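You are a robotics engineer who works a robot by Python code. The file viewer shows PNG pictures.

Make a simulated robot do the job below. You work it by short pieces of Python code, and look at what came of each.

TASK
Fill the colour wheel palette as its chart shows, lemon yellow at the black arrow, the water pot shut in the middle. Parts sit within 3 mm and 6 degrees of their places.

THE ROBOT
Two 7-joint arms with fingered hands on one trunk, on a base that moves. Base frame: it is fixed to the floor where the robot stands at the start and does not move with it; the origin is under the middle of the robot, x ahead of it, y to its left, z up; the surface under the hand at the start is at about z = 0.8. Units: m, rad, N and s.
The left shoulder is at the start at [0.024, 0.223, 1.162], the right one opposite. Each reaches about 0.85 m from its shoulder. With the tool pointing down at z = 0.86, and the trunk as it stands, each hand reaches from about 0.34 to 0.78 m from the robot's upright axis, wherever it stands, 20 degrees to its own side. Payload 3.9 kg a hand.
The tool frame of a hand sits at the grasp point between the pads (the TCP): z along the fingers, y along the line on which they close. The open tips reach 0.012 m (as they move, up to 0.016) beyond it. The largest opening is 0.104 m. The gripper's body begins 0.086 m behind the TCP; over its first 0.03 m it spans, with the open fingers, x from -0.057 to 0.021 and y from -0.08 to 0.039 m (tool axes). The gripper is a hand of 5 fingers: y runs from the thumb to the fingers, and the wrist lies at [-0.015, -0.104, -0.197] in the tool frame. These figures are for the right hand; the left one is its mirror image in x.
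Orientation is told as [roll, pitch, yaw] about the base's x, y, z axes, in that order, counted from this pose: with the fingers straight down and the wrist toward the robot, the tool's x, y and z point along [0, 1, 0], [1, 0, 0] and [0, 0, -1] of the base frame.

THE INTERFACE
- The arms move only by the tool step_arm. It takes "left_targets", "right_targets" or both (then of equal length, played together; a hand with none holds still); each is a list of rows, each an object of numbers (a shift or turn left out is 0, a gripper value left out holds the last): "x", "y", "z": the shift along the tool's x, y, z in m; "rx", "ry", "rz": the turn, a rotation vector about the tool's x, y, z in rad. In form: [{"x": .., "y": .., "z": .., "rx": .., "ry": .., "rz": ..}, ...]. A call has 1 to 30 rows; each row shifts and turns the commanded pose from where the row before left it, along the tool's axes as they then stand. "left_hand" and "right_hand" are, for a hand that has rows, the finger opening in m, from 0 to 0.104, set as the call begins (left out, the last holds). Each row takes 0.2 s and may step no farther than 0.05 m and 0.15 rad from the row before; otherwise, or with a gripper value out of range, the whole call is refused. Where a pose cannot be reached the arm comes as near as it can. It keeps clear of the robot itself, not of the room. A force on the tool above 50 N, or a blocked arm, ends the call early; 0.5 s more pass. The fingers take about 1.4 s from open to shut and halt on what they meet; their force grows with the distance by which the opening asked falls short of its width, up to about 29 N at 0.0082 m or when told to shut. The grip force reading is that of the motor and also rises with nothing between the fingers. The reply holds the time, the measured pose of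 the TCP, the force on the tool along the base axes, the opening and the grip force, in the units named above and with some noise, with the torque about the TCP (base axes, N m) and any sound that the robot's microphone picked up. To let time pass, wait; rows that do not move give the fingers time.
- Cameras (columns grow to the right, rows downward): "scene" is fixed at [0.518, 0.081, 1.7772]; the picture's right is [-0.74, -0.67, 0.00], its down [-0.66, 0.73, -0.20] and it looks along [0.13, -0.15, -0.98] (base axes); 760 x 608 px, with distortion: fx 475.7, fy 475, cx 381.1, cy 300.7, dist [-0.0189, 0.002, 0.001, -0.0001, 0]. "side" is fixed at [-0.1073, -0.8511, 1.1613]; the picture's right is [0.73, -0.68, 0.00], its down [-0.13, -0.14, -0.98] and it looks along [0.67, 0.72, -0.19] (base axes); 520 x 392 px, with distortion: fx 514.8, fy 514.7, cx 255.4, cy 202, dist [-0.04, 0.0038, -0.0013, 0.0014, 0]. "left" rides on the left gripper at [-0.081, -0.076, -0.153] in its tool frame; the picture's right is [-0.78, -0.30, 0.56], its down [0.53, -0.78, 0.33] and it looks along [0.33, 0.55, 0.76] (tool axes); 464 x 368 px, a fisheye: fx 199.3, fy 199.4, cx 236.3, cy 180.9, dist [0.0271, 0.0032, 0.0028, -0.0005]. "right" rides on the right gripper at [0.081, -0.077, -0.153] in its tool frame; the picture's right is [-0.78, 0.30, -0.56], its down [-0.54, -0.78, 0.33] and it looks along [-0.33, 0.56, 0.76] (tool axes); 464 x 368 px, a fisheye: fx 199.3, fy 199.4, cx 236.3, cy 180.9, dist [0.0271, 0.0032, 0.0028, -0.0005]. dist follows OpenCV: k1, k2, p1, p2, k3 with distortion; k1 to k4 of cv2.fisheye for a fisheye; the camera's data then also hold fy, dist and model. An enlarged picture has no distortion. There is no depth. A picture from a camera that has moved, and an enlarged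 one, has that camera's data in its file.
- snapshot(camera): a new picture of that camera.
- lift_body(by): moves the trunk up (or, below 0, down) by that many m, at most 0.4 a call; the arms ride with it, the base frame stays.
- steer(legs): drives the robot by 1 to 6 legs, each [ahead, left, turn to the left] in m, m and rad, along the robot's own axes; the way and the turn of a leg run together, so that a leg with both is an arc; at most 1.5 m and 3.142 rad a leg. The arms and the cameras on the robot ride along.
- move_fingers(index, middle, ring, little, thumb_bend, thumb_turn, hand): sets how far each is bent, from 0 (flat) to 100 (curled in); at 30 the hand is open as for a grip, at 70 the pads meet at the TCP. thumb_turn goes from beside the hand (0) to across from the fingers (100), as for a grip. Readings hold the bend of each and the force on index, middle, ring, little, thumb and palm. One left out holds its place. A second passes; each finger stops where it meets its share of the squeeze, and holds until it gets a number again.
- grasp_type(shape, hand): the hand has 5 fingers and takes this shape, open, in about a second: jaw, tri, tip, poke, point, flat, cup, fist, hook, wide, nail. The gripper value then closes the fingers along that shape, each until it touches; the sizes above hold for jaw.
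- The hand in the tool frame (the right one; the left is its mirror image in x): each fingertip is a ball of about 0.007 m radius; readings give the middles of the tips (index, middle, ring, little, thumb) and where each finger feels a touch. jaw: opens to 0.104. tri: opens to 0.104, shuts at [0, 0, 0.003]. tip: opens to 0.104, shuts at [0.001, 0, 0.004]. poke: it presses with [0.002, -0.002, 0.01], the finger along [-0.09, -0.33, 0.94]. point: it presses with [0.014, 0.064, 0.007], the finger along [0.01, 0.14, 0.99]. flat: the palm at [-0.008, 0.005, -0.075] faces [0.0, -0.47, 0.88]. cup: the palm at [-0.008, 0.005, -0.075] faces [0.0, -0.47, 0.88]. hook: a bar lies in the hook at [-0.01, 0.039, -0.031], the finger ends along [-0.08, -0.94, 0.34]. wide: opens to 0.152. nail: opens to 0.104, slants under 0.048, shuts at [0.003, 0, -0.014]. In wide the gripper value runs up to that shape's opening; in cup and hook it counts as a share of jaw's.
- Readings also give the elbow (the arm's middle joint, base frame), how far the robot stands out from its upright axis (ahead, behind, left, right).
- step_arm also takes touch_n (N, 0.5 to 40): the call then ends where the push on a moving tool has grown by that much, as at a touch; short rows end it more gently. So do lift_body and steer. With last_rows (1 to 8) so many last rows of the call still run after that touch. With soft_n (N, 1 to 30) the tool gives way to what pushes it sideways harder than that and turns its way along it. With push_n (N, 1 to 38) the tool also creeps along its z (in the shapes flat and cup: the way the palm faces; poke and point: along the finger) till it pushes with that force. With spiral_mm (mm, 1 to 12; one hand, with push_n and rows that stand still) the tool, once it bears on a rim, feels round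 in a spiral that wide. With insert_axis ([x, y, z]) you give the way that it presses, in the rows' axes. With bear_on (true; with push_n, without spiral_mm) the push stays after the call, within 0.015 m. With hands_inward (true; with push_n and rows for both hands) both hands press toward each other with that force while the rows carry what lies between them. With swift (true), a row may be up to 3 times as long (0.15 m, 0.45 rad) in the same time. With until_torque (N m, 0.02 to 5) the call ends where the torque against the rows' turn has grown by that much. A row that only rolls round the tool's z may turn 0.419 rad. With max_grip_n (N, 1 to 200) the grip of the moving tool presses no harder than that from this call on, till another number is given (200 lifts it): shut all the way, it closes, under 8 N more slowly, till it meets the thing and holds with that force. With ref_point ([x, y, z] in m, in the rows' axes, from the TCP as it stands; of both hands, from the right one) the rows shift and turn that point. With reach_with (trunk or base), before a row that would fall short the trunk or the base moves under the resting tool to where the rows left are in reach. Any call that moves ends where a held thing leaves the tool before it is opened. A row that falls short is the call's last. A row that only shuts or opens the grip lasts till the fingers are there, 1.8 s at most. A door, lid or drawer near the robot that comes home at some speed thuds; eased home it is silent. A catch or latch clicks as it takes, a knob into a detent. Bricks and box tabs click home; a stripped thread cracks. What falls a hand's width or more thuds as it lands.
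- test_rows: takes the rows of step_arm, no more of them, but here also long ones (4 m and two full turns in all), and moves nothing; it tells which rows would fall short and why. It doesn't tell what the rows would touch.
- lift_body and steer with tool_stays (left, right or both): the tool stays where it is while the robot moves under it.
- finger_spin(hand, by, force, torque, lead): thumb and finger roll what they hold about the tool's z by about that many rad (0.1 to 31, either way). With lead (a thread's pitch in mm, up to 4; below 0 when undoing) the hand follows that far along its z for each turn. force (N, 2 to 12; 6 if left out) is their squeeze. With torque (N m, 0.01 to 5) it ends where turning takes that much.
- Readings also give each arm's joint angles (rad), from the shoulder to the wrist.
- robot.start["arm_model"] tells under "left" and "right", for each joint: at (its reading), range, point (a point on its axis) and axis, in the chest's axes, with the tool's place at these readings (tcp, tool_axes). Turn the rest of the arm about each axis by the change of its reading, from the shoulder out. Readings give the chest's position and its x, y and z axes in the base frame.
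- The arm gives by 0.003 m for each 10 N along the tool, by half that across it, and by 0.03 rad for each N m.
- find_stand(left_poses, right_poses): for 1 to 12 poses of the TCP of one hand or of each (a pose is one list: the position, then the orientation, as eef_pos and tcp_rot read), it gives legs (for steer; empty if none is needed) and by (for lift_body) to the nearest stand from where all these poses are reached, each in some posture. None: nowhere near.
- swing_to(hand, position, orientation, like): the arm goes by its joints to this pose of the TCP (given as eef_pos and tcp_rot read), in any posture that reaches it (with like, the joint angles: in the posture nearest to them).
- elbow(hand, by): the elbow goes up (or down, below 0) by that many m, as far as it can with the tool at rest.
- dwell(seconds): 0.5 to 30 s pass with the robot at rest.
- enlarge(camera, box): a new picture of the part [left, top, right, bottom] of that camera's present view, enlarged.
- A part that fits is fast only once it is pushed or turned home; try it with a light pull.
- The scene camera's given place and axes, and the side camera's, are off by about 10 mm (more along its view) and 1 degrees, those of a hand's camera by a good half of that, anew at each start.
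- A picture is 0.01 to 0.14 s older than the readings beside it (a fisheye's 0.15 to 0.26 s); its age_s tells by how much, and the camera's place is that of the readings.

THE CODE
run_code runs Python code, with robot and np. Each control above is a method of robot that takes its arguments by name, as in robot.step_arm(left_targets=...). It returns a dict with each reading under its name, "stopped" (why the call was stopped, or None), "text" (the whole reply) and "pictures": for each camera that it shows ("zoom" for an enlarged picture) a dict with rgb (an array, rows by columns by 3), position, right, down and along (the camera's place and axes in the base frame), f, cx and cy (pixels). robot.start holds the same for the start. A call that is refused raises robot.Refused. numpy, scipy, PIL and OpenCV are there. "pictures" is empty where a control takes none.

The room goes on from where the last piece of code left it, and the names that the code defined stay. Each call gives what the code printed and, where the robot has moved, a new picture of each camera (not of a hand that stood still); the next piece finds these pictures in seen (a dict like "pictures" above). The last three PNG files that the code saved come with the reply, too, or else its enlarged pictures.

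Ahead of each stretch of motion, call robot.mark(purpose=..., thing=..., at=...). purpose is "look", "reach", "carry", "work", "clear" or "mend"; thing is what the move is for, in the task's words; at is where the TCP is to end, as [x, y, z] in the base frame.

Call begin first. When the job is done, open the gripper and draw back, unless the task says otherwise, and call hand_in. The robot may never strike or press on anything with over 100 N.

Request:
begin()

```text
The code runs in /workdir/runs/start0.
time_s: 0.0
left_eef_pos: [0.4544, 0.2806, 1.062]
left_tcp_rot: [0.001, 0.002, 0.0]
left_ft_force: [-0.1, 0.3, -0.1]
left_torque: [-0.01, -0.01, 0.02]
left_grip_width: 0.1038
left_gripper_force: 0.0
left_shape: jaw
left_bend: [30.0, 30.0, 30.0, 30.0, 30.0, 97.0]
left_finger forces: [0.1, 0.0, 0.0, 0.1, 0.0, 0.0]
left_fingertips: [[-0.0053, 0.0576, 0.0032], [0.0105, 0.0588, 0.0047], [0.0284, 0.0597, -0.0005], [0.0434, 0.0564, -0.0187], [-0.0002, -0.0601, 0.0017]]
left_joint angles: [1.019, 0.894, -0.426, 2.108, 0.998, -1.868, 0.707]
left_elbow: [0.2096, 0.4756, 1.0579]
right_eef_pos: [0.5429, -0.2532, 1.1072]
right_tcp_rot: [0.0, 0.0, -0.001]
right_ft_force: [-0.2, 0.4, 0.2]
right_torque: [0.0, 0.04, 0.01]
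right_grip_width: 0.1035
right_gripper_force: 0.1
right_shape: jaw
right_bend: [30.0, 30.0, 30.0, 30.0, 30.0, 97.0]
right_finger forces: [0.1, 0.0, 0.0, 0.0, 0.0, 0.0]
right_fingertips: [[0.0058, 0.0588, 0.0034], [-0.0116, 0.0591, 0.0041], [-0.0281, 0.0593, -0.0001], [-0.0434, 0.0569, -0.0193], [-0.0003, -0.0587, 0.0016]]
right_joint angles: [1.482, 0.815, -0.906, 1.728, -2.065, 1.679, -2.433]
right_elbow: [0.2575, -0.4515, 1.1397]
trunk travel left (down, up): [-0.278, 0.113]
robot x, y, heading: [-0.0003, -0.0034, 0.003]
stands out: [0.619, 0.379, 0.554, 0.53]
chest position: [-0.0147, 0.0009, 1.1627]
chest axes: [[0.9988, 0.0, -0.049], [0.0, 1.0, -0.0001], [0.049, 0.0001, 0.9988]]
at 0 s; pictures: scene, right, left, side
```

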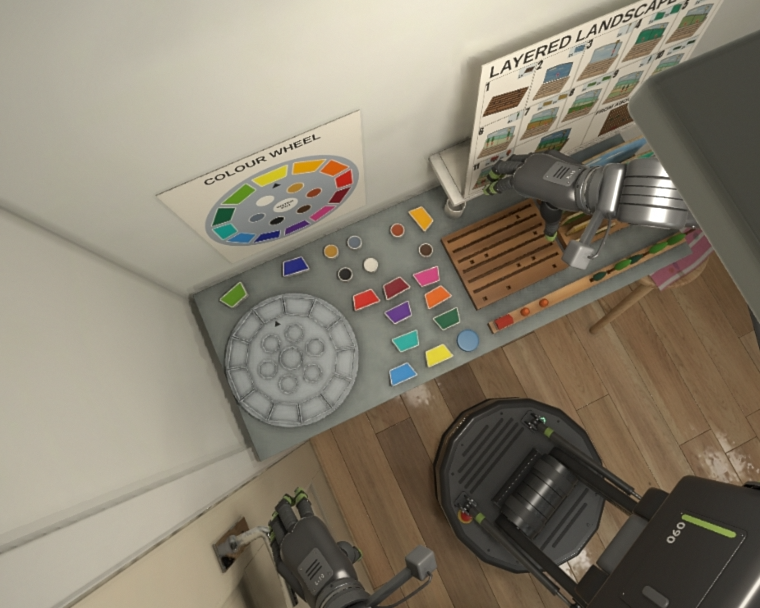

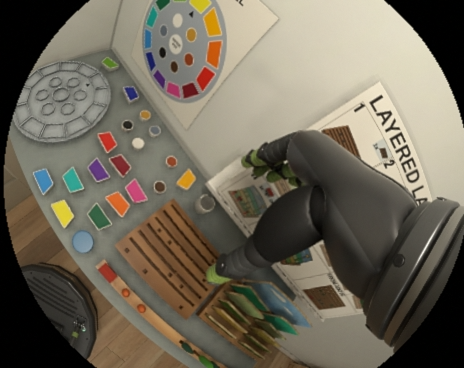

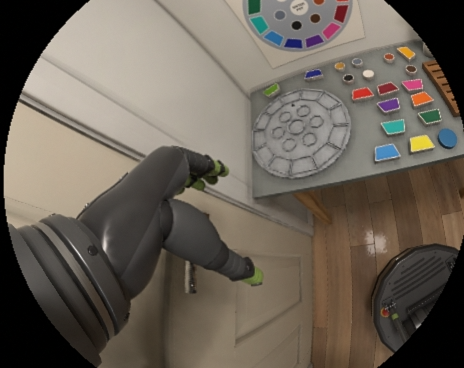

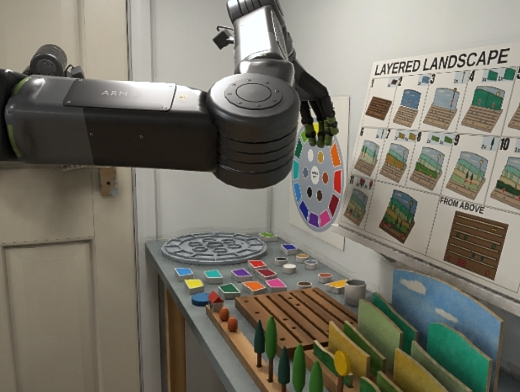

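```python
from PIL import Image
import cv2, pickle
print(robot.start.keys())
for k,v in robot.start['pictures'].items():
    print(k,{a:(b if a!='rgb' else b.shape) for a,b in v.items()})
def save(p,name):
    Image.fromarray(np.asarray(p['rgb']).astype(np.uint8)).save(name)
Z={}
for name,box in [('chart',[150,100,380,280]),('pal',[210,275,380,440]),('parts',[320,195,500,395])]:
    r=robot.enlarge(camera='scene',box=box)
    p=r['pictures']['zoom'];Z[name]=p
    print({a:(b if a!='rgb' else b.shape) for a,b in p.items()})
    save(p,name+'.png')
print(r['text'])
```

```text
dict_keys(['stopped', 'text', 'time_s', 'left_eef_pos', 'left_tcp_rot', 'left_ft_force', 'left_torque', 'left_grip_width', 'left_gripper_force', 'left_shape', 'left_bend', 'left_finger forces', 'left_fingertips', 'left_joint angles', 'left_elbow', 'right_eef_pos', 'right_tcp_rot', 'right_ft_force', 'right_torque', 'right_grip_width', 'right_gripper_force', 'right_shape', 'right_bend', 'right_finger forces', 'right_fingertips', 'right_joint angles', 'right_elbow', 'trunk travel left (down, up)', 'robot x, y, heading', 'stands out', 'chest position', 'chest axes', 'pictures', 'arm_model'])
scene {'position': array([0.518 , 0.081 , 1.7772]), 'right': array([-0.7432, -0.6691,  0.    ]), 'down': array([-0.656 ,  0.7287, -0.1968]), 'along': array([ 0.1317, -0.1463, -0.9804]), 'f': 475.7, 'cx': 381.1, 'cy': 300.7, 'fy': 475.0, 'dist': array([-0.0189,  0.002 ,  0.001 , -0.0001,  0.    ]), 'model': 'radial', 'age_s': 0.086, 'rgb': (608, 760, 3)}
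right {'position': array([ 0.4658, -0.1714,  1.26  ]), 'right': array([ 0.2975, -0.7757,  0.5565]), 'down': array([-0.7766, -0.5357, -0.3314]), 'along': array([ 0.5552, -0.3336, -0.7618]), 'f': 199.3, 'cx': 236.3, 'cy': 180.9, 'fy': 199.4, 'dist': array([ 0.0271,  0.0032,  0.0028, -0.0005]), 'model': 'fisheye', 'age_s': 0.22, 'rgb': (368, 464, 3)}
left {'position': array([0.3777, 0.2001, 1.2155]), 'right': array([-0.2955, -0.7773, -0.5554]), 'down': array([-0.7785,  0.533 , -0.3315]), 'along': array([ 0.5537,  0.3344, -0.7625]), 'f': 199.3, 'cx': 236.3, 'cy': 180.9, 'fy': 199.4, 'dist': array([ 0.0271,  0.0032,  0.0028, -0.0005]), 'model': 'fisheye', 'age_s': 0.188, 'rgb': (368, 464, 3)}
side {'position': array([-0.1073, -0.8511,  1.1613]), 'right': array([ 0.7292, -0.6843,  0.    ]), 'down': array([-0.1321, -0.1408, -0.9812]), 'along': array([ 0.6715,  0.7154, -0.1931]), 'f': 514.8, 'cx': 255.4, 'cy': 202.0, 'fy': 514.7, 'dist': array([-0.04  ,  0.0038, -0.0013,  0.0014,  0.    ]), 'model': 'radial', 'age_s': 0.085, 'rgb': (392, 520, 3)}
{'position': array([0.518 , 0.081 , 1.7772]), 'right': array([-0.7432, -0.6691,  0.    ]), 'down': array([-0.656 ,  0.7287, -0.1968]), 'along': array([ 0.1317, -0.1463, -0.9804]), 'f': 1558.6, 'cx': 763.4, 'cy': 669.6, 'age_s': 0.086, 'rgb': (607, 760, 3)}
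{'position': array([0.518 , 0.081 , 1.7772]), 'right': array([-0.7432, -0.6691,  0.    ]), 'down': array([-0.656 ,  0.7287, -0.1968]), 'along': array([ 0.1317, -0.1463, -0.9804]), 'f': 1741.5, 'cx': 696.1, 'cy': 94.6, 'age_s': 0.086, 'rgb': (607, 760, 3)}
{'position': array([0.518 , 0.081 , 1.7772]), 'right': array([-0.7432, -0.6691,  0.    ]), 'down': array([-0.656 ,  0.7287, -0.1968]), 'along': array([ 0.1317, -0.1463, -0.9804]), 'f': 1437.9, 'cx': 292.2, 'cy': 320.8, 'age_s': 0.086, 'rgb': (607, 760, 3)}
3.02 times; it has an f, cx and cy of its own
at 0 s; pictures: chart.png, pal.png, parts.png
```

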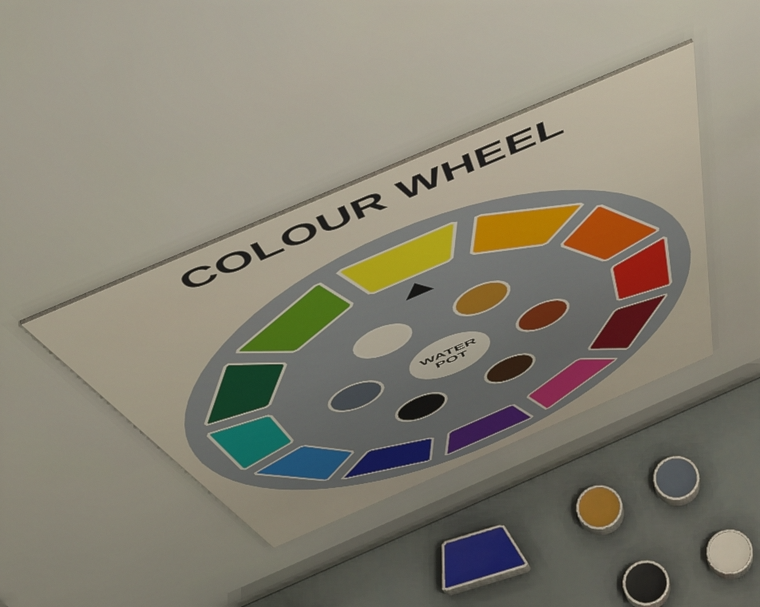

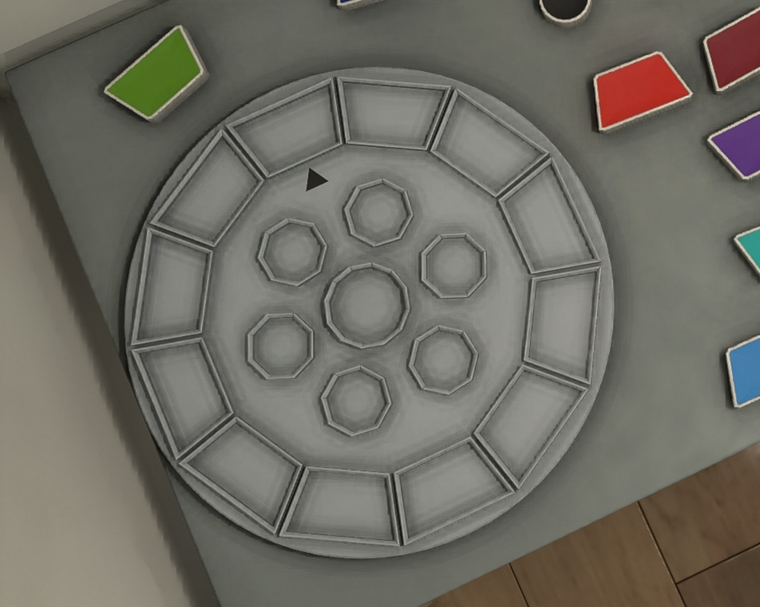

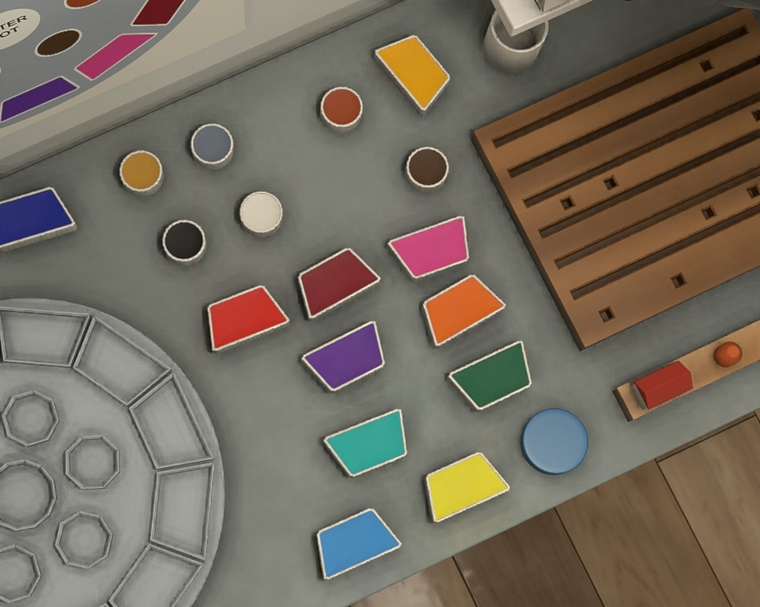

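```python
for cam,name,box in [('scene','pot',[405,150,505,250]),('side','side1',[150,215,390,340]),('side','side2',[290,240,390,320])]:
    r=robot.enlarge(camera=cam,box=box)
    p=r['pictures']['zoom'];Z[name]=p
    print({a:(b if a!='rgb' else b.shape) for a,b in p.items()})
    save(p,name+'.png')
print(robot.start['arm_model'])
```

```text
{'position': array([0.518 , 0.081 , 1.7772]), 'right': array([-0.7432, -0.6691,  0.    ]), 'down': array([-0.656 ,  0.7287, -0.1968]), 'along': array([ 0.1317, -0.1463, -0.9804]), 'f': 2865.1, 'cx': -66.6, 'cy': 912.7, 'age_s': 0.086, 'rgb': (607, 760, 3)}
{'position': array([-0.1073, -0.8511,  1.1613]), 'right': array([ 0.7292, -0.6843,  0.    ]), 'down': array([-0.1321, -0.1408, -0.9812]), 'along': array([ 0.6715,  0.7154, -0.1931]), 'f': 1109.3, 'cx': 228.5, 'cy': 32.1, 'age_s': 0.085, 'rgb': (392, 520, 3)}
{'position': array([-0.1073, -0.8511,  1.1613]), 'right': array([ 0.7292, -0.6843,  0.    ]), 'down': array([-0.1321, -0.1408, -0.9812]), 'along': array([ 0.6715,  0.7154, -0.1931]), 'f': 2499.0, 'cx': -152.2, 'cy': -184.6, 'age_s': 0.085, 'rgb': (392, 520, 3)}
{'left': {'at': [1.01857, 0.89291, -0.42534, 2.10783, 0.99868, -1.86698, 0.70738], 'range': [[-1.15192, 2.96706], [-0.40143, 2.56563], [-2.56563, 2.56563], [0.03491, 2.51327], [-2.86234, 2.86234], [-2.00713, 2.00713], [-3.00197, 3.00197]], 'point': [[0.0384, 0.1534, 0.0006], [0.0384, 0.2229, 0.0006], [0.091, 0.2994, -0.0317], [0.2285, 0.4729, -0.0947], [0.2813, 0.4236, -0.0274], [0.3577, 0.2959, 0.1146], [0.393, 0.2959, 0.0723]], 'axis': [[0.0, -1.0, -0.0001], [0.5235, -0.0001, 0.8521], [-0.5343, -0.779, 0.3282], [0.3886, -0.5712, -0.723], [-0.3716, 0.6209, -0.6902], [-0.4984, -0.7607, -0.4159], [-0.6406, 0.0, 0.7679]], 'slides': [False, False, False, False, False,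 False, False], 'tcp': [0.4718, 0.2809, -0.0773], 'tool_axes': [[-0.0007, 1.0, -0.0005], [0.9988, 0.0007, 0.0495], [0.0495, -0.0005, -0.9988]]}, 'right': {'at': [1.48213, 0.81507, -0.9067, 1.72718, -2.06542, 1.67936, -2.43334], 'range': [[-1.15192, 2.96706], [-0.40143, 2.56563], [-2.56563, 2.56563], [0.03491, 2.51327], [-2.86234, 2.86234], [-2.00713, 2.00713], [-3.00197, 3.00197]], 'point': [[0.0384, -0.1537, 0.0005], [0.0384, -0.2232, 0.0005], [0.1056, -0.2947, -0.0054], [0.2747, -0.4508, -0.0078], [0.3396, -0.4009, 0.0476], [0.4446, -0.268, 0.1641], [0.4798, -0.2679, 0.1218]], 'axis': [[0.0, -1.0, -0.0001], [-0.0873, 0.0001, -0.9962], [0.6832, -0.7278, -0.0599], [-0.3782, -0.4228, 0.8235], [0.5106, 0.6468, 0.5665], [-0.5, 0.7594, -0.4162], [0.64, 0.0002, -0.7684]], 'slides': [False, False, False, False, False, False, False], 'tcp': [0.5585, -0.2529, -0.0278], 'tool_axes': [[-0.0003, 1.0, 0.0001], [0.9988, 0.0003, 0.0486], [0.0486, 0.0001, -0.9988]]}}
at 0 s; pictures: pot.png, side1.png, side2.png
```

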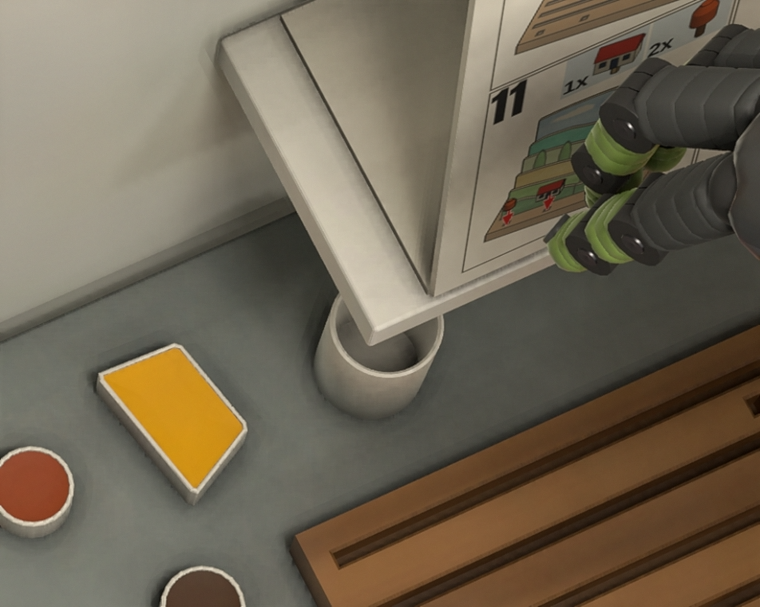

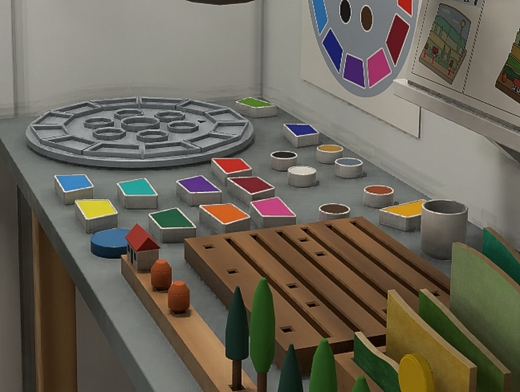

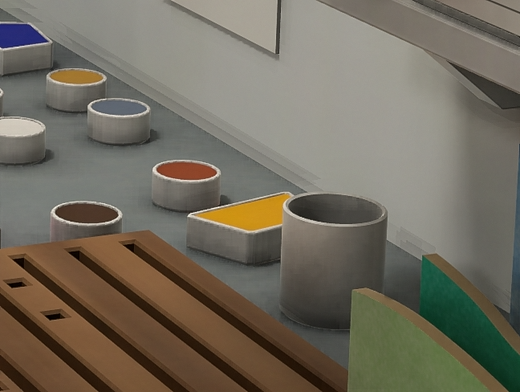

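```python
from scipy.spatial.transform import Rotation as Rot
np.set_printoptions(precision=4,suppress=True,linewidth=160)
def camR(p):
    R=np.array([p['right'],p['down'],p['along']],float)
    u,s,vt=np.linalg.svd(R); return u@vt
def Kof(p): return np.array([[p['f'],0,p['cx']],[0,p.get('fy',p['f']),p['cy']],[0,0,1.]])
def proj(p,X):
    X=np.atleast_2d(np.asarray(X,float)); Xc=(X-p['position'])@camR(p).T
    if p.get('model')=='fisheye':
        r=np.hypot(Xc[:,0],Xc[:,1]); th=np.arctan2(r,Xc[:,2]); k=p['dist']
        td=th*(1+k[0]*th**2+k[1]*th**4+k[2]*th**6+k[3]*th**8); s=td/np.maximum(r,1e-12)
        return np.c_[p['f']*Xc[:,0]*s+p['cx'],p['fy']*Xc[:,1]*s+p['cy']]
    x=Xc[:,0]/Xc[:,2]; y=Xc[:,1]/Xc[:,2]
    if p.get('model')=='radial':
        k1,k2,p1,p2,k3=p['dist']; r2=x*x+y*y; f=1+k1*r2+k2*r2**2+k3*r2**3
        x,y=x*f+2*p1*x*y+p2*(r2+2*x*x), y*f+p1*(r2+2*y*y)+2*p2*x*y
    return np.c_[p['f']*x+p['cx'],p.get('fy',p['f'])*y+p['cy']]
def rays(p,uv):
    uv=np.atleast_2d(np.asarray(uv,float))
    if p.get('model')=='fisheye':
        x=(uv[:,0]-p['cx'])/p['f']; y=(uv[:,1]-p['cy'])/p['fy']; td=np.hypot(x,y); th=td.copy(); k=p['dist']
        for i in range(20): th=td/(1+k[0]*th**2+k[1]*th**4+k[2]*th**6+k[3]*th**8)
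        s=np.sin(th)/np.maximum(td,1e-12); d=np.c_[x*s,y*s,np.cos(th)]
    else:
        if p.get('model')=='radial':
            n=cv2.undistortPoints(uv.reshape(-1,1,2),Kof(p),np.array(p['dist'])).reshape(-1,2)
        else: n=(uv-[p['cx'],p['cy']])/p['f']
        d=np.c_[n,np.ones(len(n))]
    d=d@camR(p); return d/np.linalg.norm(d,axis=1)[:,None]
def onz(p,uv,z):
    d=rays(p,uv); t=(z-p['position'][2])/d[:,2]; return p['position']+d*t[:,None]
def tri(obs):
    A=np.zeros((3,3));b=np.zeros(3)
    for p,uv in obs:
        d=rays(p,uv)[0]; M=np.eye(3)-np.outer(d,d); A+=M; b+=M@p['position']
    X=np.linalg.solve(A,b)
    return X,[np.linalg.norm(np.cross(X-p['position'],rays(p,uv)[0])) for p,uv in obs]
S0=robot.start['pictures']
sc=S0['scene']
for n,uv in dict(tblBL=(193,293),tblFL=(260,460),front=(480,355),back=(430,195),pal=(291,358),lid=(468,340),green=(233,294),yo=(420,218)).items():
    print(n,onz(sc,uv,0.8))
print(tri([(Z['pot'],(33,486)),(Z['side2'],(186,170))]))
print(tri([(Z['parts'],(141,171)),(Z['side2'],(76,76))]))
print(tri([(Z['parts'],(468,486)),(Z['side1'],(96,208))]))
print(tri([(Z['pal'],(152,72)),(Z['side1'],(256,102))]))
print(tri([(Z['pal'],(367,305)),(Z['side1'],(140,121))]))
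print('pot',tri([(Z['pot'],(386,321)),(Z['side2'],(335,210))]))
print('shelf',tri([(Z['pot'],(371,333)),(Z['side1'],(393,80))]))
```

```text
tblBL [[0.9552 0.1881 0.8   ]]
tblFL [[0.6122 0.3325 0.8   ]]
front [[ 0.4225 -0.116   0.8   ]]
back [[ 0.7282 -0.313   0.8   ]]
pal [[0.7062 0.1476 0.8   ]]
lid [[ 0.4607 -0.1232  0.8   ]]
green [[0.8906 0.133  0.8   ]]
yo [[ 0.7093 -0.2579  0.8   ]]
(array([ 0.7203, -0.1977,  0.8009]), [np.float64(0.008861599388381075), np.float64(0.008861599388381294)])
(array([ 0.7946, -0.0676,  0.7987]), [np.float64(0.008898261469087943), np.float64(0.008898261469087993)])
(array([ 0.4791, -0.0556,  0.802 ]), [np.float64(0.00647767917313702), np.float64(0.00647767917313699)])
(array([0.8845, 0.1402, 0.7949]), [np.float64(0.009182668538184752), np.float64(0.00918266853818489)])
(array([0.6991, 0.1518, 0.8014]), [np.float64(0.007715630574617368), np.float64(0.00771563057461718)])
pot (array([ 0.6627, -0.3174,  0.8293]), [np.float64(0.00902688181468755), np.float64(0.009026881814687441)])
shelf (array([ 0.6477, -0.2669,  0.9359]), [np.float64(0.007520513172440924), np.float64(0.007520513172441089)])
at 0 s; pictures: none, as the robot has not moved
```

```python
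TH=np.radians(-23.0)
ea=np.array([np.cos(TH),np.sin(TH),0]); eb=np.array([-np.sin(TH),np.cos(TH),0])  # a: into the table, b: to the left
def T2B(a,b,z=0): return a*ea+b*eb+np.array([0,0,z])
def B2T(X): X=np.asarray(X); return np.stack([X[...,:2]@ea[:2],X[...,:2]@eb[:2]],-1)
def ortho(p,a0,a1,b0,b1,z,res):
    # picture: up = +a, left = +b
    A=np.arange(a1,a0,-res); B=np.arange(b1,b0,-res)
    BB,AA=np.meshgrid(B,A)
    X=AA[...,None]*ea+BB[...,None]*eb+np.array([0,0,z])
    uv=proj(p,X.reshape(-1,3)).reshape(AA.shape+(2,)).astype(np.float32)
    img=np.asarray(p['rgb']).astype(np.uint8)
    o=cv2.remap(img,uv[...,0],uv[...,1],cv2.INTER_LINEAR)
    h,w=img.shape[:2]
    m=(uv[...,0]>1)&(uv[...,0]<w-2)&(uv[...,1]>1)&(uv[...,1]<h-2)
    return o,m
def zoom(cam,box):
    return robot.enlarge(camera=cam,box=[int(round(v)) for v in box])['pictures']['zoom']
tiles=[]
for cx,cy in [(240,290),(340,260),(440,215),(250,370),(345,345),(440,300),(270,430),(345,420),(440,375)]:
    tiles.append(zoom('scene',[cx-63,cy-50,cx+63,cy+50]))
def mosaic(tiles,a0,a1,b0,b1,z,res):
    acc=None
    for t in tiles:
        o,m=ortho(t,a0,a1,b0,b1,z,res)
        if acc is None: acc=o.copy()*0
        acc[m]=o[m]
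    return acc
o,m=ortho(sc,0.38,0.9,-0.2,0.62,0.8,0.0006)
mo=mosaic(tiles,0.38,0.9,-0.2,0.62,0.8,0.0006)
o[mo.sum(2)>0]=mo[mo.sum(2)>0]
for a in np.arange(0.4,0.9,0.05):
    y=int((0.9-a)/0.0006); cv2.line(o,(0,y),(15,y),(255,255,0)); cv2.putText(o,'%.2f'%a,(18,y+4),0,0.4,(255,255,0))
for b in np.arange(-0.15,0.62,0.05):
    x=int((0.62-b)/0.0006); cv2.line(o,(x,0),(x,15),(255,255,0)); cv2.putText(o,'%.2f'%b,(x-15,28),0,0.4,(255,255,0))
Image.fromarray(o).save('top.png')
```

```text
at 0 s; pictures: top.png
```

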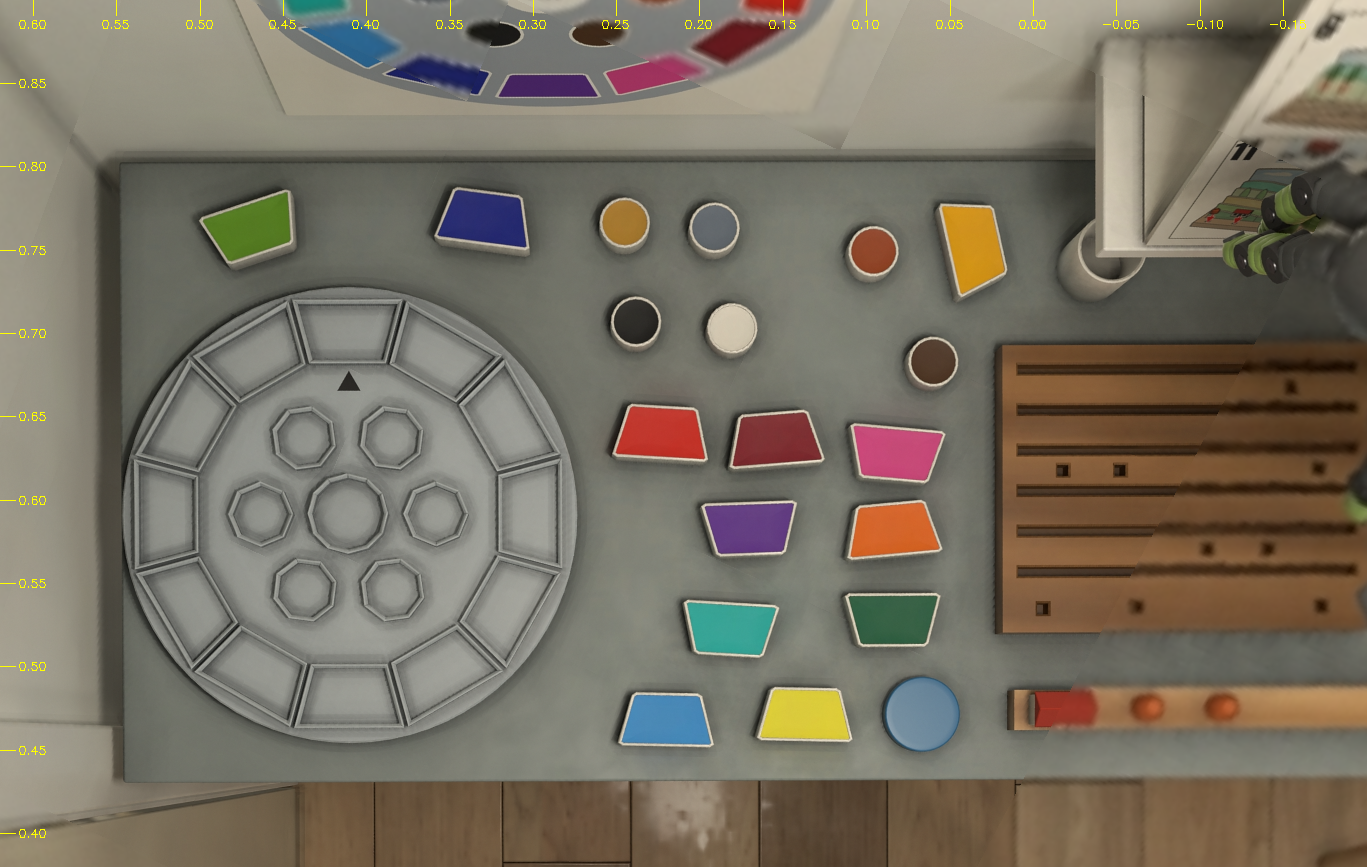

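```python
Z['s_pal']=zoom('side',[158,215,244,280]); Z['s_pal2']=zoom('side',[215,215,301,280]); Z['s_pan']=zoom('side',[168,255,254,320])
im=np.hstack([Z['s_pal']['rgb'],Z['s_pal2']['rgb']]); im=cv2.resize(im.astype(np.uint8),None,fx=1.5,fy=1.5,interpolation=cv2.INTER_CUBIC)
Image.fromarray(im).save('a.png')
Image.fromarray(cv2.resize(Z['s_pan']['rgb'].astype(np.uint8),None,fx=2,fy=2,interpolation=cv2.INTER_CUBIC)).save('b.png')
def wallview(p,a,b0,b1,z0,z1,res):
    Zs=np.arange(z1,z0,-res); B=np.arange(b1,b0,-res); BB,ZZ=np.meshgrid(B,Zs)
    X=a*ea+BB[...,None]*eb+ZZ[...,None]*np.array([0,0,1.])
    uv=proj(p,X.reshape(-1,3)).reshape(BB.shape+(2,)).astype(np.float32)
    return cv2.remap(p['rgb'].astype(np.uint8),uv[...,0],uv[...,1],cv2.INTER_LINEAR)
Image.fromarray(wallview(Z['chart'],0.808,0.1,0.5,0.8,1.22,0.0006)).save('c.png')
```

```text
at 0 s; pictures: a.png, b.png, c.png
```

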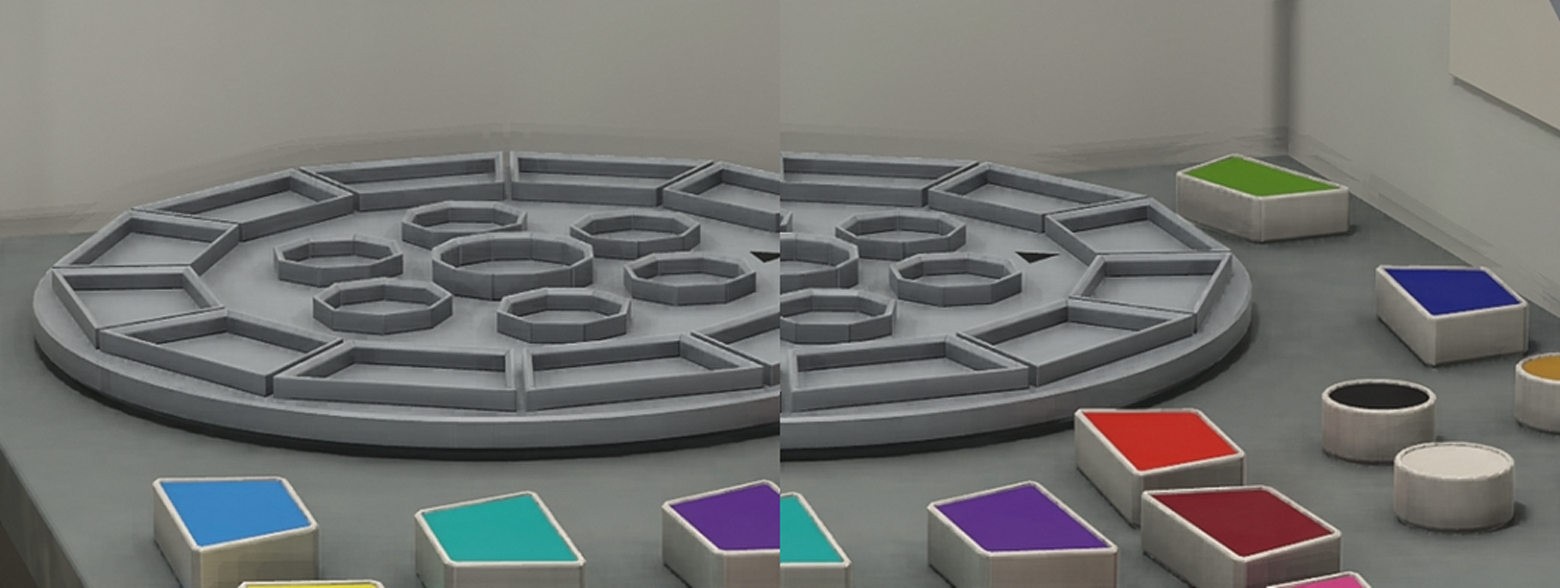

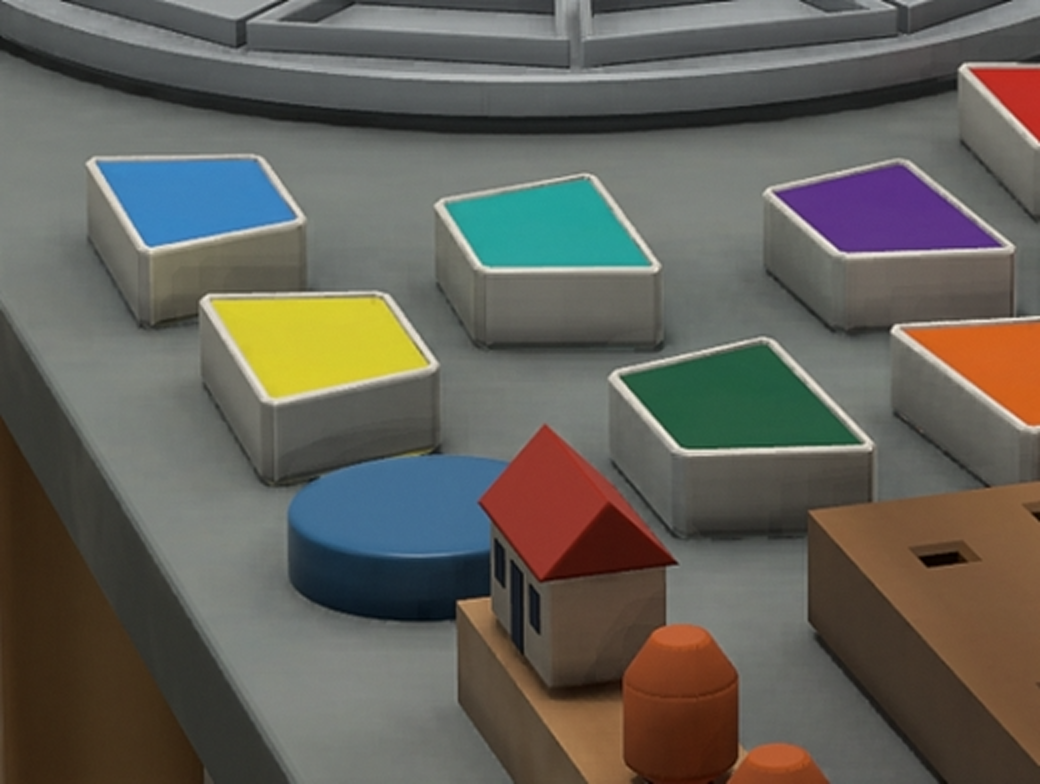

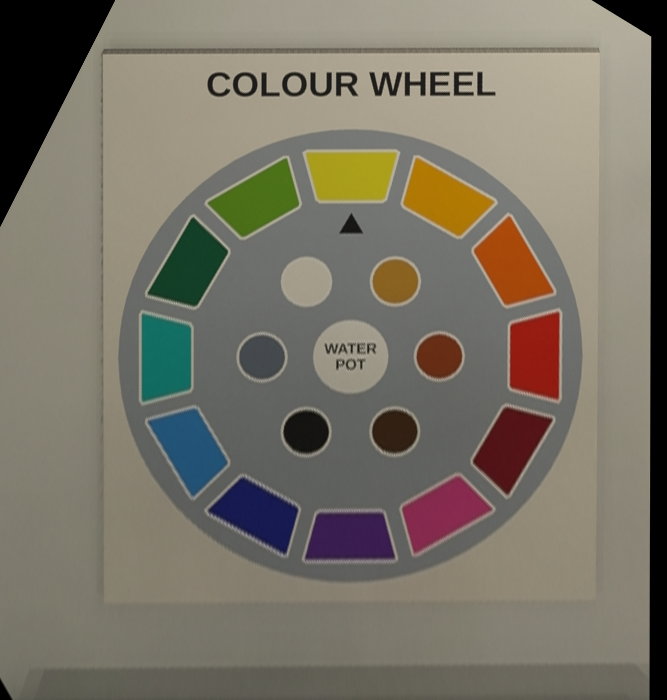

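```python
def px2T(x,y): return (0.9-y*0.0006,0.62-x*0.0006)
APX={'lgreen':(252,228),'dblue':(484,220),'ochre':(624,222),'grey':(714,228),'sienna':(873,251),'yorange':(971,245),'black':(636,321),'white':(732,328),'umber':(932,361),
'red':(661,434),'dred':(775,440),'pink':(896,451),'purple':(749,527),'orange':(893,531),'turq':(730,627),'dgreen':(892,619),'lblue':(666,720),'lemon':(805,715)}
APX={k:T2B(*px2T(*v),0.8) for k,v in APX.items()}
ROUND=['ochre','grey','sienna','black','white','umber']
def zoom_at(cam,p,X,hw=None):
    uv=proj(p,X)[0]; h,w=p['rgb'].shape[:2]
    bw,bh=w/6/2,h/6/2
    if hw: bw,bh=bw*hw,bh*hw
    u=np.clip(uv[0],bw,w-bw); v=np.clip(uv[1],bh,h-bh)
    return zoom(cam,[u-bw,v-bh,u+bw,v+bh])
ZZ={}
for cam in ['scene','left','right','side']:
    for k,X in APX.items():
        ZZ[cam,k]=zoom_at(cam,S0[cam],X)
print({a:(b if a!='rgb' else b.shape) for a,b in ZZ['left','red'].items()})
rows=[]
for cam in ['scene','left','right','side']:
    r=[]
    for k,X in APX.items():
        a,b=B2T(X); o,m=ortho(ZZ[cam,k],a-0.05,a+0.0499,b-0.05,b+0.0499,0.8,0.001); r.append(o[:100,:100])
    rows.append(np.hstack(r))
Image.fromarray(np.vstack(rows)).save('a.png')
```

```text
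{'position': array([0.3777, 0.2001, 1.2155]), 'right': array([-0.2955, -0.7773, -0.5554]), 'down': array([-0.7785,  0.533 , -0.3315]), 'along': array([ 0.5537,  0.3344, -0.7625]), 'f': 587.0, 'cx': -305.3, 'cy': 597.8, 'age_s': 0.188, 'rgb': (464, 464, 3)}
at 0 s; pictures: a.png
```

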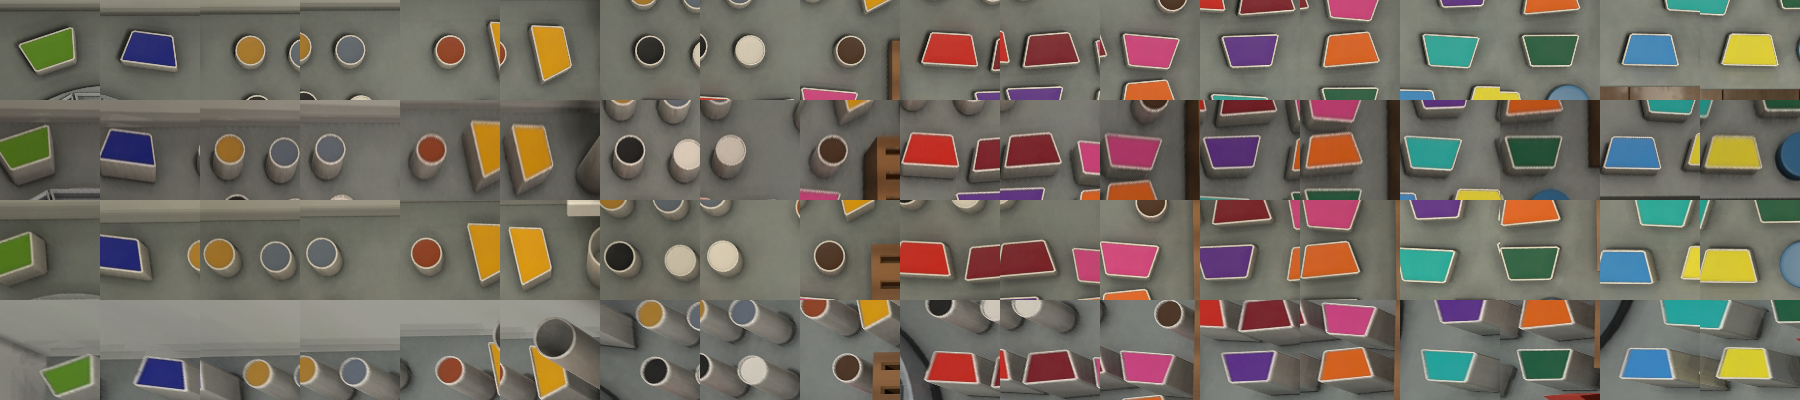

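```python
from scipy import ndimage as ndi
from scipy.optimize import least_squares
def blob(p,ab,z,half=0.045,res=0.0002,thr=None,ret=False):
    a,b=ab; o,m=ortho(p,a-half,a+half,b-half,b+half,z,res)
    f=cv2.GaussianBlur(o.astype(np.float32),(0,0),1.0); n=o.shape[0]//2
    c0=np.median(f[n-12:n+12,n-12:n+12].reshape(-1,3),0)
    d=np.linalg.norm(f-c0,axis=2)
    lab,_=ndi.label(d<(thr or 28)); M=ndi.binary_fill_holes(lab==lab[n,n])
    ring=ndi.binary_dilation(M,iterations=9)&~M
    t=0.5*np.percentile(d[ring],65)
    lab,_=ndi.label((d<t)&ndi.binary_dilation(M,iterations=5)); M=ndi.binary_fill_holes(lab==lab[n,n])
    yy,xx=np.nonzero(M)
    c=np.array([a+half-yy.mean()*res,b+half-xx.mean()*res])
    cont=max(cv2.findContours(M.astype(np.uint8),cv2.RETR_EXTERNAL,cv2.CHAIN_APPROX_NONE)[0],key=len)[:,0]
    C=np.c_[a+half-cont[:,1]*res,b+half-cont[:,0]*res]
    if ret: return c,M.sum()*res**2,C,o,M
    return c,M.sum()*res**2,C
OFF={'scene':(0,0),'left':(-0.001,0.021),'right':(-0.007,0.026),'side':(-0.018,0.0)}
OBS=[]
for cam in OFF:
    s=cam+': '
    for k,X in APX.items():
        if k=='white': continue
        p=ZZ[cam,k]
        c,A,C=blob(p,B2T(X)+OFF[cam],0.8)
        c,A,C=blob(p,c,0.8)
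        Xb=T2B(*c,0.8); d=camR(S0[cam])@(Xb-p['position']); 
        OBS.append((cam,k,d/np.linalg.norm(d),A))
        s+='%s %.0f  '%(k,A*1e6)
    print(s)
```

```text
scene: lgreen 1356  dblue 1348  ochre 569  grey 569  sienna 565  yorange 1338  black 563  umber 561  red 1341  dred 1344  pink 1347  purple 1346  orange 1343  turq 1341  dgreen 1339  lblue 1342  lemon 1331  
left: lgreen 1346  dblue 1325  ochre 552  grey 559  sienna 502  yorange 1167  black 547  umber 520  red 1318  dred 1326  pink 1267  purple 1352  orange 1221  turq 1334  dgreen 1289  lblue 1376  lemon 1189  
right: lgreen 1408  dblue 1437  ochre 609  grey 614  sienna 609  yorange 1440  black 601  umber 610  red 1456  dred 1462  pink 1471  purple 1472  orange 1472  turq 1466  dgreen 1468  lblue 1467  lemon 1453  
side: lgreen 8131  dblue 1113  ochre 437  grey 482  sienna 468  yorange 840  black 444  umber 485  red 1148  dred 1172  pink 1199  purple 1189  orange 1180  turq 1180  dgreen 1217  lblue 1189  lemon 1181
at 0 s; pictures: none, as the robot has not moved
```

```python
names=[k for k in APX if k!='white']; cams=['scene','left','right','side']
obs=[o for o in OBS if not(o[0]=='side' and o[1] in('lgreen','yorange'))]
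PS={'scene':(0.010,0.0175*0.7),'side':(0.010,0.0175*0.7),'left':(0.004,0.007),'right':(0.004,0.007)}
def res0(x):
    C=x[:24].reshape(4,6); z=x[24]; P=x[25:].reshape(-1,2); r=[]
    for cam,k,d,A in obs:
        i=cams.index(cam); R=Rot.from_rotvec(C[i,3:]).as_matrix()@camR(S0[cam])
        v=R@(np.r_[P[names.index(k)],z]-S0[cam]['position']-C[i,:3]); v/=np.linalg.norm(v)
        r+=list((v-d)/{'scene':1e-4,'side':2e-4}.get(cam,4e-4))
    for i,cam in enumerate(cams):
        r+=list(C[i,:3]/PS[cam][0])+list(C[i,3:]/PS[cam][1])
    return np.array(r)
x0=np.r_[np.zeros(24),0.8,np.array([APX[k][:2] for k in names]).ravel()]
s=least_squares(res0,x0,loss='soft_l1')
cov=np.linalg.inv(s.jac.T@s.jac); sd=np.sqrt(np.diag(cov))
print(s.x[:24].reshape(4,6),'\n',sd[:24].reshape(4,6),s.x[24],sd[24],np.std(s.fun))
for i,k in enumerate(names): print(k,B2T(s.x[25+2*i:27+2*i]),B2T(APX[k]),sd[25+2*i:27+2*i])
BA0=s.x.copy()
```

```text
[[ 0.0025  0.0147  0.0059  0.0059 -0.0037  0.0052]
 [-0.0036 -0.0014  0.0032 -0.0019 -0.009   0.0017]
 [ 0.002  -0.0003 -0.0105  0.004  -0.0061 -0.002 ]
 [ 0.0036  0.0015  0.0026 -0.0134  0.0024  0.0066]] 
 [[0.0049 0.0044 0.0062 0.0039 0.0039 0.0042]
 [0.0037 0.0036 0.0046 0.0027 0.0021 0.0034]
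 [0.0035 0.003  0.0047 0.0028 0.0026 0.0034]
 [0.0062 0.0074 0.0048 0.0009 0.0043 0.0011]] 0.8147435181129633 0.006071820171503889 0.3470812643566786
lgreen [0.7485 0.4812] [0.7632 0.4688] [0.0056 0.004 ]
dblue [0.7543 0.3431] [0.768  0.3296] [0.0052 0.0035]
ochre [0.7525 0.2601] [0.7668 0.2456] [0.005  0.0034]
grey [0.7498 0.2068] [0.7632 0.1916] [0.0048 0.0033]
sienna [0.7364 0.1123] [0.7494 0.0962] [0.0046 0.0034]
yorange [0.7401 0.0531] [0.753  0.0374] [0.0045 0.0035]
black [0.694 0.253] [0.7074 0.2384] [0.0046 0.0032]
umber [0.6711 0.0764] [0.6834 0.0608] [0.0042 0.0033]
red [0.6277 0.2376] [0.6396 0.2234] [0.0043 0.0031]
dred [0.6242 0.1699] [0.636 0.155] [0.0041 0.0031]
pink [0.6172 0.0982] [0.6294 0.0824] [0.004  0.0031]
purple [0.5724 0.1848] [0.5838 0.1706] [0.004 0.003]
orange [0.5708 0.0997] [0.5814 0.0842] [0.0038 0.003 ]
turq [0.5127 0.1962] [0.5238 0.182 ] [0.0038 0.003 ]
dgreen [0.5186 0.0994] [0.5286 0.0848] [0.0037 0.0029]
lblue [0.4572 0.2336] [0.468  0.2204] [0.0037 0.003 ]
lemon [0.4606 0.1512] [0.471 0.137] [0.0036 0.0029]
at 0 s; pictures: none, as the robot has not moved
```

```python
COR={c:BA0[6*i:6*i+6].copy() for i,c in enumerate(cams)}
def fixc(cam,p,cor=None):
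    c=COR[cam] if cor is None else cor
    R0=camR(S0[cam]); dR=R0.T@Rot.from_rotvec(c[3:]).as_matrix()@R0   # world-side correction
    R=camR(p)@dR
    q=dict(p); q['right'],q['down'],q['along']=R; q['position']=p['position']+c[:3]; return q
ZT=BA0[24]
ft=[fixc('scene',t) for t in tiles]
o=mosaic(ft,0.44,0.72,0.285,0.565,ZT,0.00022)
Image.fromarray(o).save('a.png')
for n in ['s_pal','s_pal2','s_pan']: print(n,Z[n]['f'],Z[n]['rgb'].shape)
def vheight(p,top_uv,bot_uv,ztop):
    X=onz(p,top_uv,ztop)[0]
    zs=np.arange(0,0.08,0.0001); uv=proj(p,X-zs[:,None]*[0,0,1]); return zs[np.argmin(abs(uv[:,1]-bot_uv[1]))],B2T(X)
sp=fixc('side',Z['s_pan'])
print('pan h',vheight(sp,(480/2,268/2),(480/2,347/2),ZT),vheight(sp,(678/2,450/2),(678/2,535/2),ZT))
print('lid h',vheight(sp,(410/2,553/2),(410/2,618/2),ZT-0.004))
print('wall h',vheight(sp,(560/2,40/2),(560/2,66/2),ZT),'plate',vheight(sp,(570/2,82/2),(570/2,114/2),ZT-0.005),'dark',vheight(sp,(570/2,114/2),(570/2,131/2),ZT-0.01))
```

```text
s_pal 3087.4 (392, 520, 3)
s_pal2 3095.4 (392, 520, 3)
s_pan 3075.5 (392, 520, 3)
pan h (np.float64(0.0145), array([0.4961, 0.1784])) (np.float64(0.014400000000000001), array([0.5031, 0.0807]))
lid h (np.float64(0.0106), array([0.454 , 0.0612]))
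wall h (np.float64(0.0053), array([0.5463, 0.3076])) plate (np.float64(0.006500000000000001), array([0.545 , 0.2956])) dark (np.float64(0.0034000000000000002), array([0.5436, 0.291 ]))
at 0 s; pictures: a.png
```

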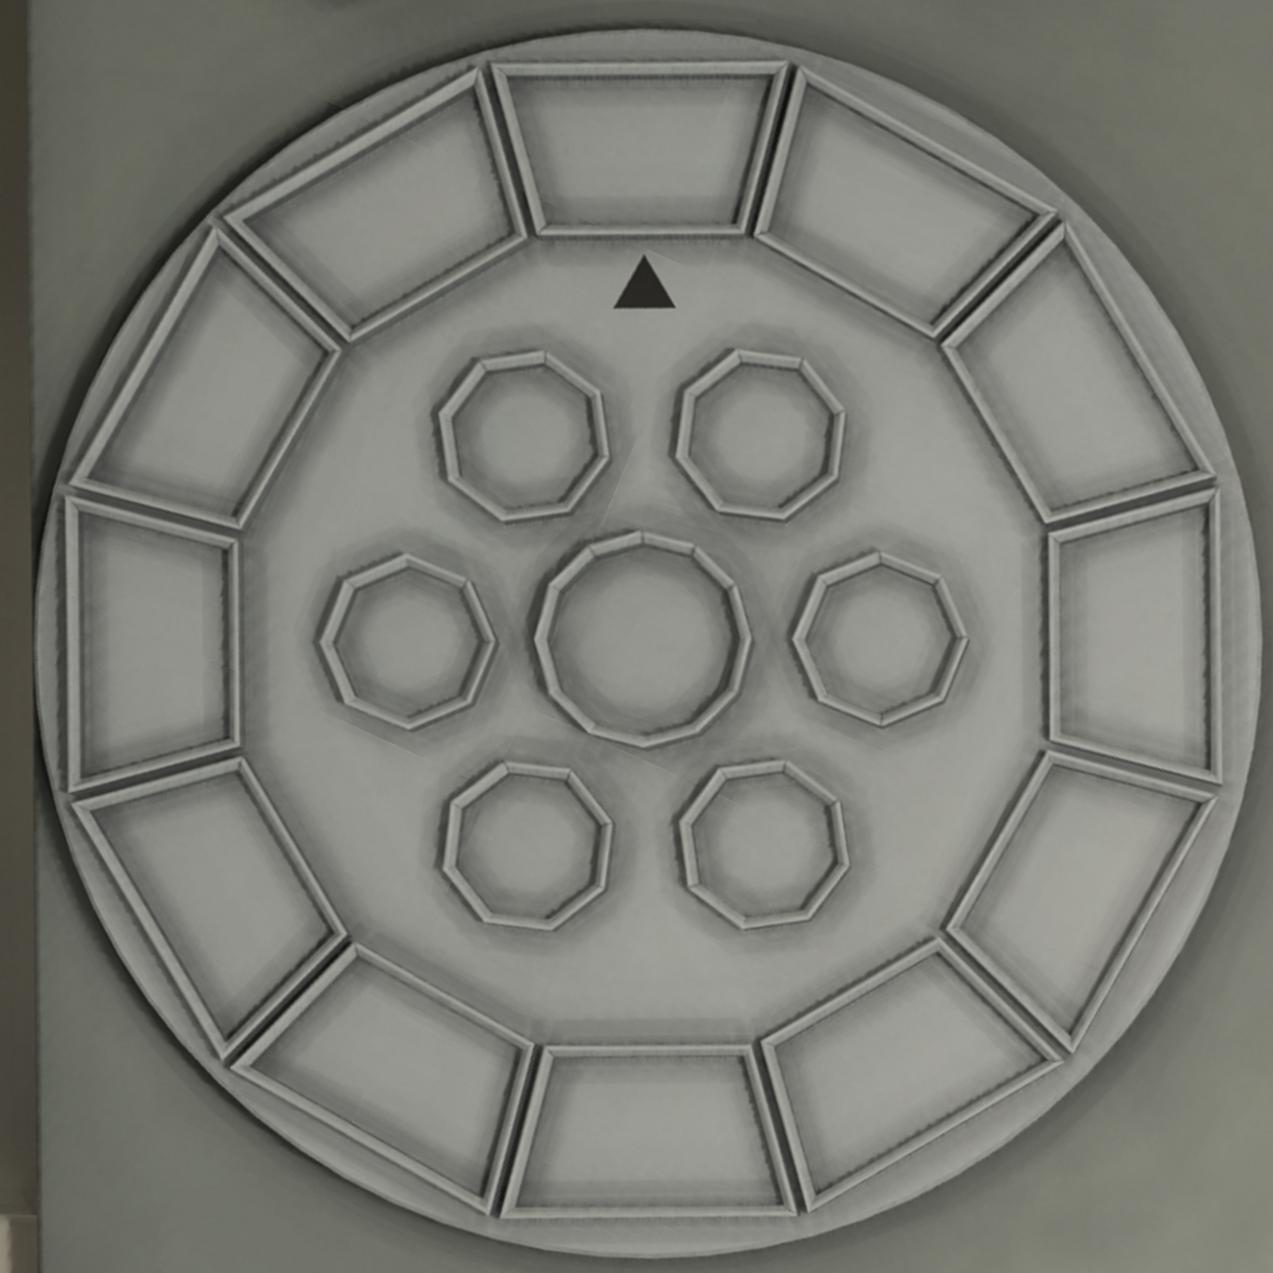

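```python
Z['rh_scene']=zoom('scene',[480,110,720,300]); Z['lh_scene']=zoom('scene',[200,440,450,608]); Z['rh_side']=zoom('side',[170,0,400,190]);Z['rh_side2']=zoom('side',[200,0,360,150])
save(Z['rh_scene'],'a.png'); save(Z['lh_scene'],'b.png')
Image.fromarray(cv2.resize(Z['rh_side']['rgb'].astype(np.uint8),None,fx=2,fy=2,interpolation=cv2.INTER_CUBIC)).save('c.png')
r=robot.test_rows(right_targets=[{'y':-0.05,'x':0.15,'z':0.15,'rz':0.4}]); print(r)
```

```text
{'stopped': None, 'text': 'every row is in reach\nright fingertips at the last pose, as now bent (base frame): [[0.548, -0.12, 0.955], [0.542, -0.136, 0.954], [0.535, -0.152, 0.958], [0.528, -0.165, 0.977], [0.438, -0.08, 0.956]]', 'every row is in reach': '', 'right fingertips at the last pose, as now bent (base frame)': [[0.548, -0.12, 0.955], [0.542, -0.136, 0.954], [0.535, -0.152, 0.958], [0.528, -0.165, 0.977], [0.438, -0.08, 0.956]], 'pictures': {}}
at 0 s; pictures: scene, side, a.png, b.png, c.png
```

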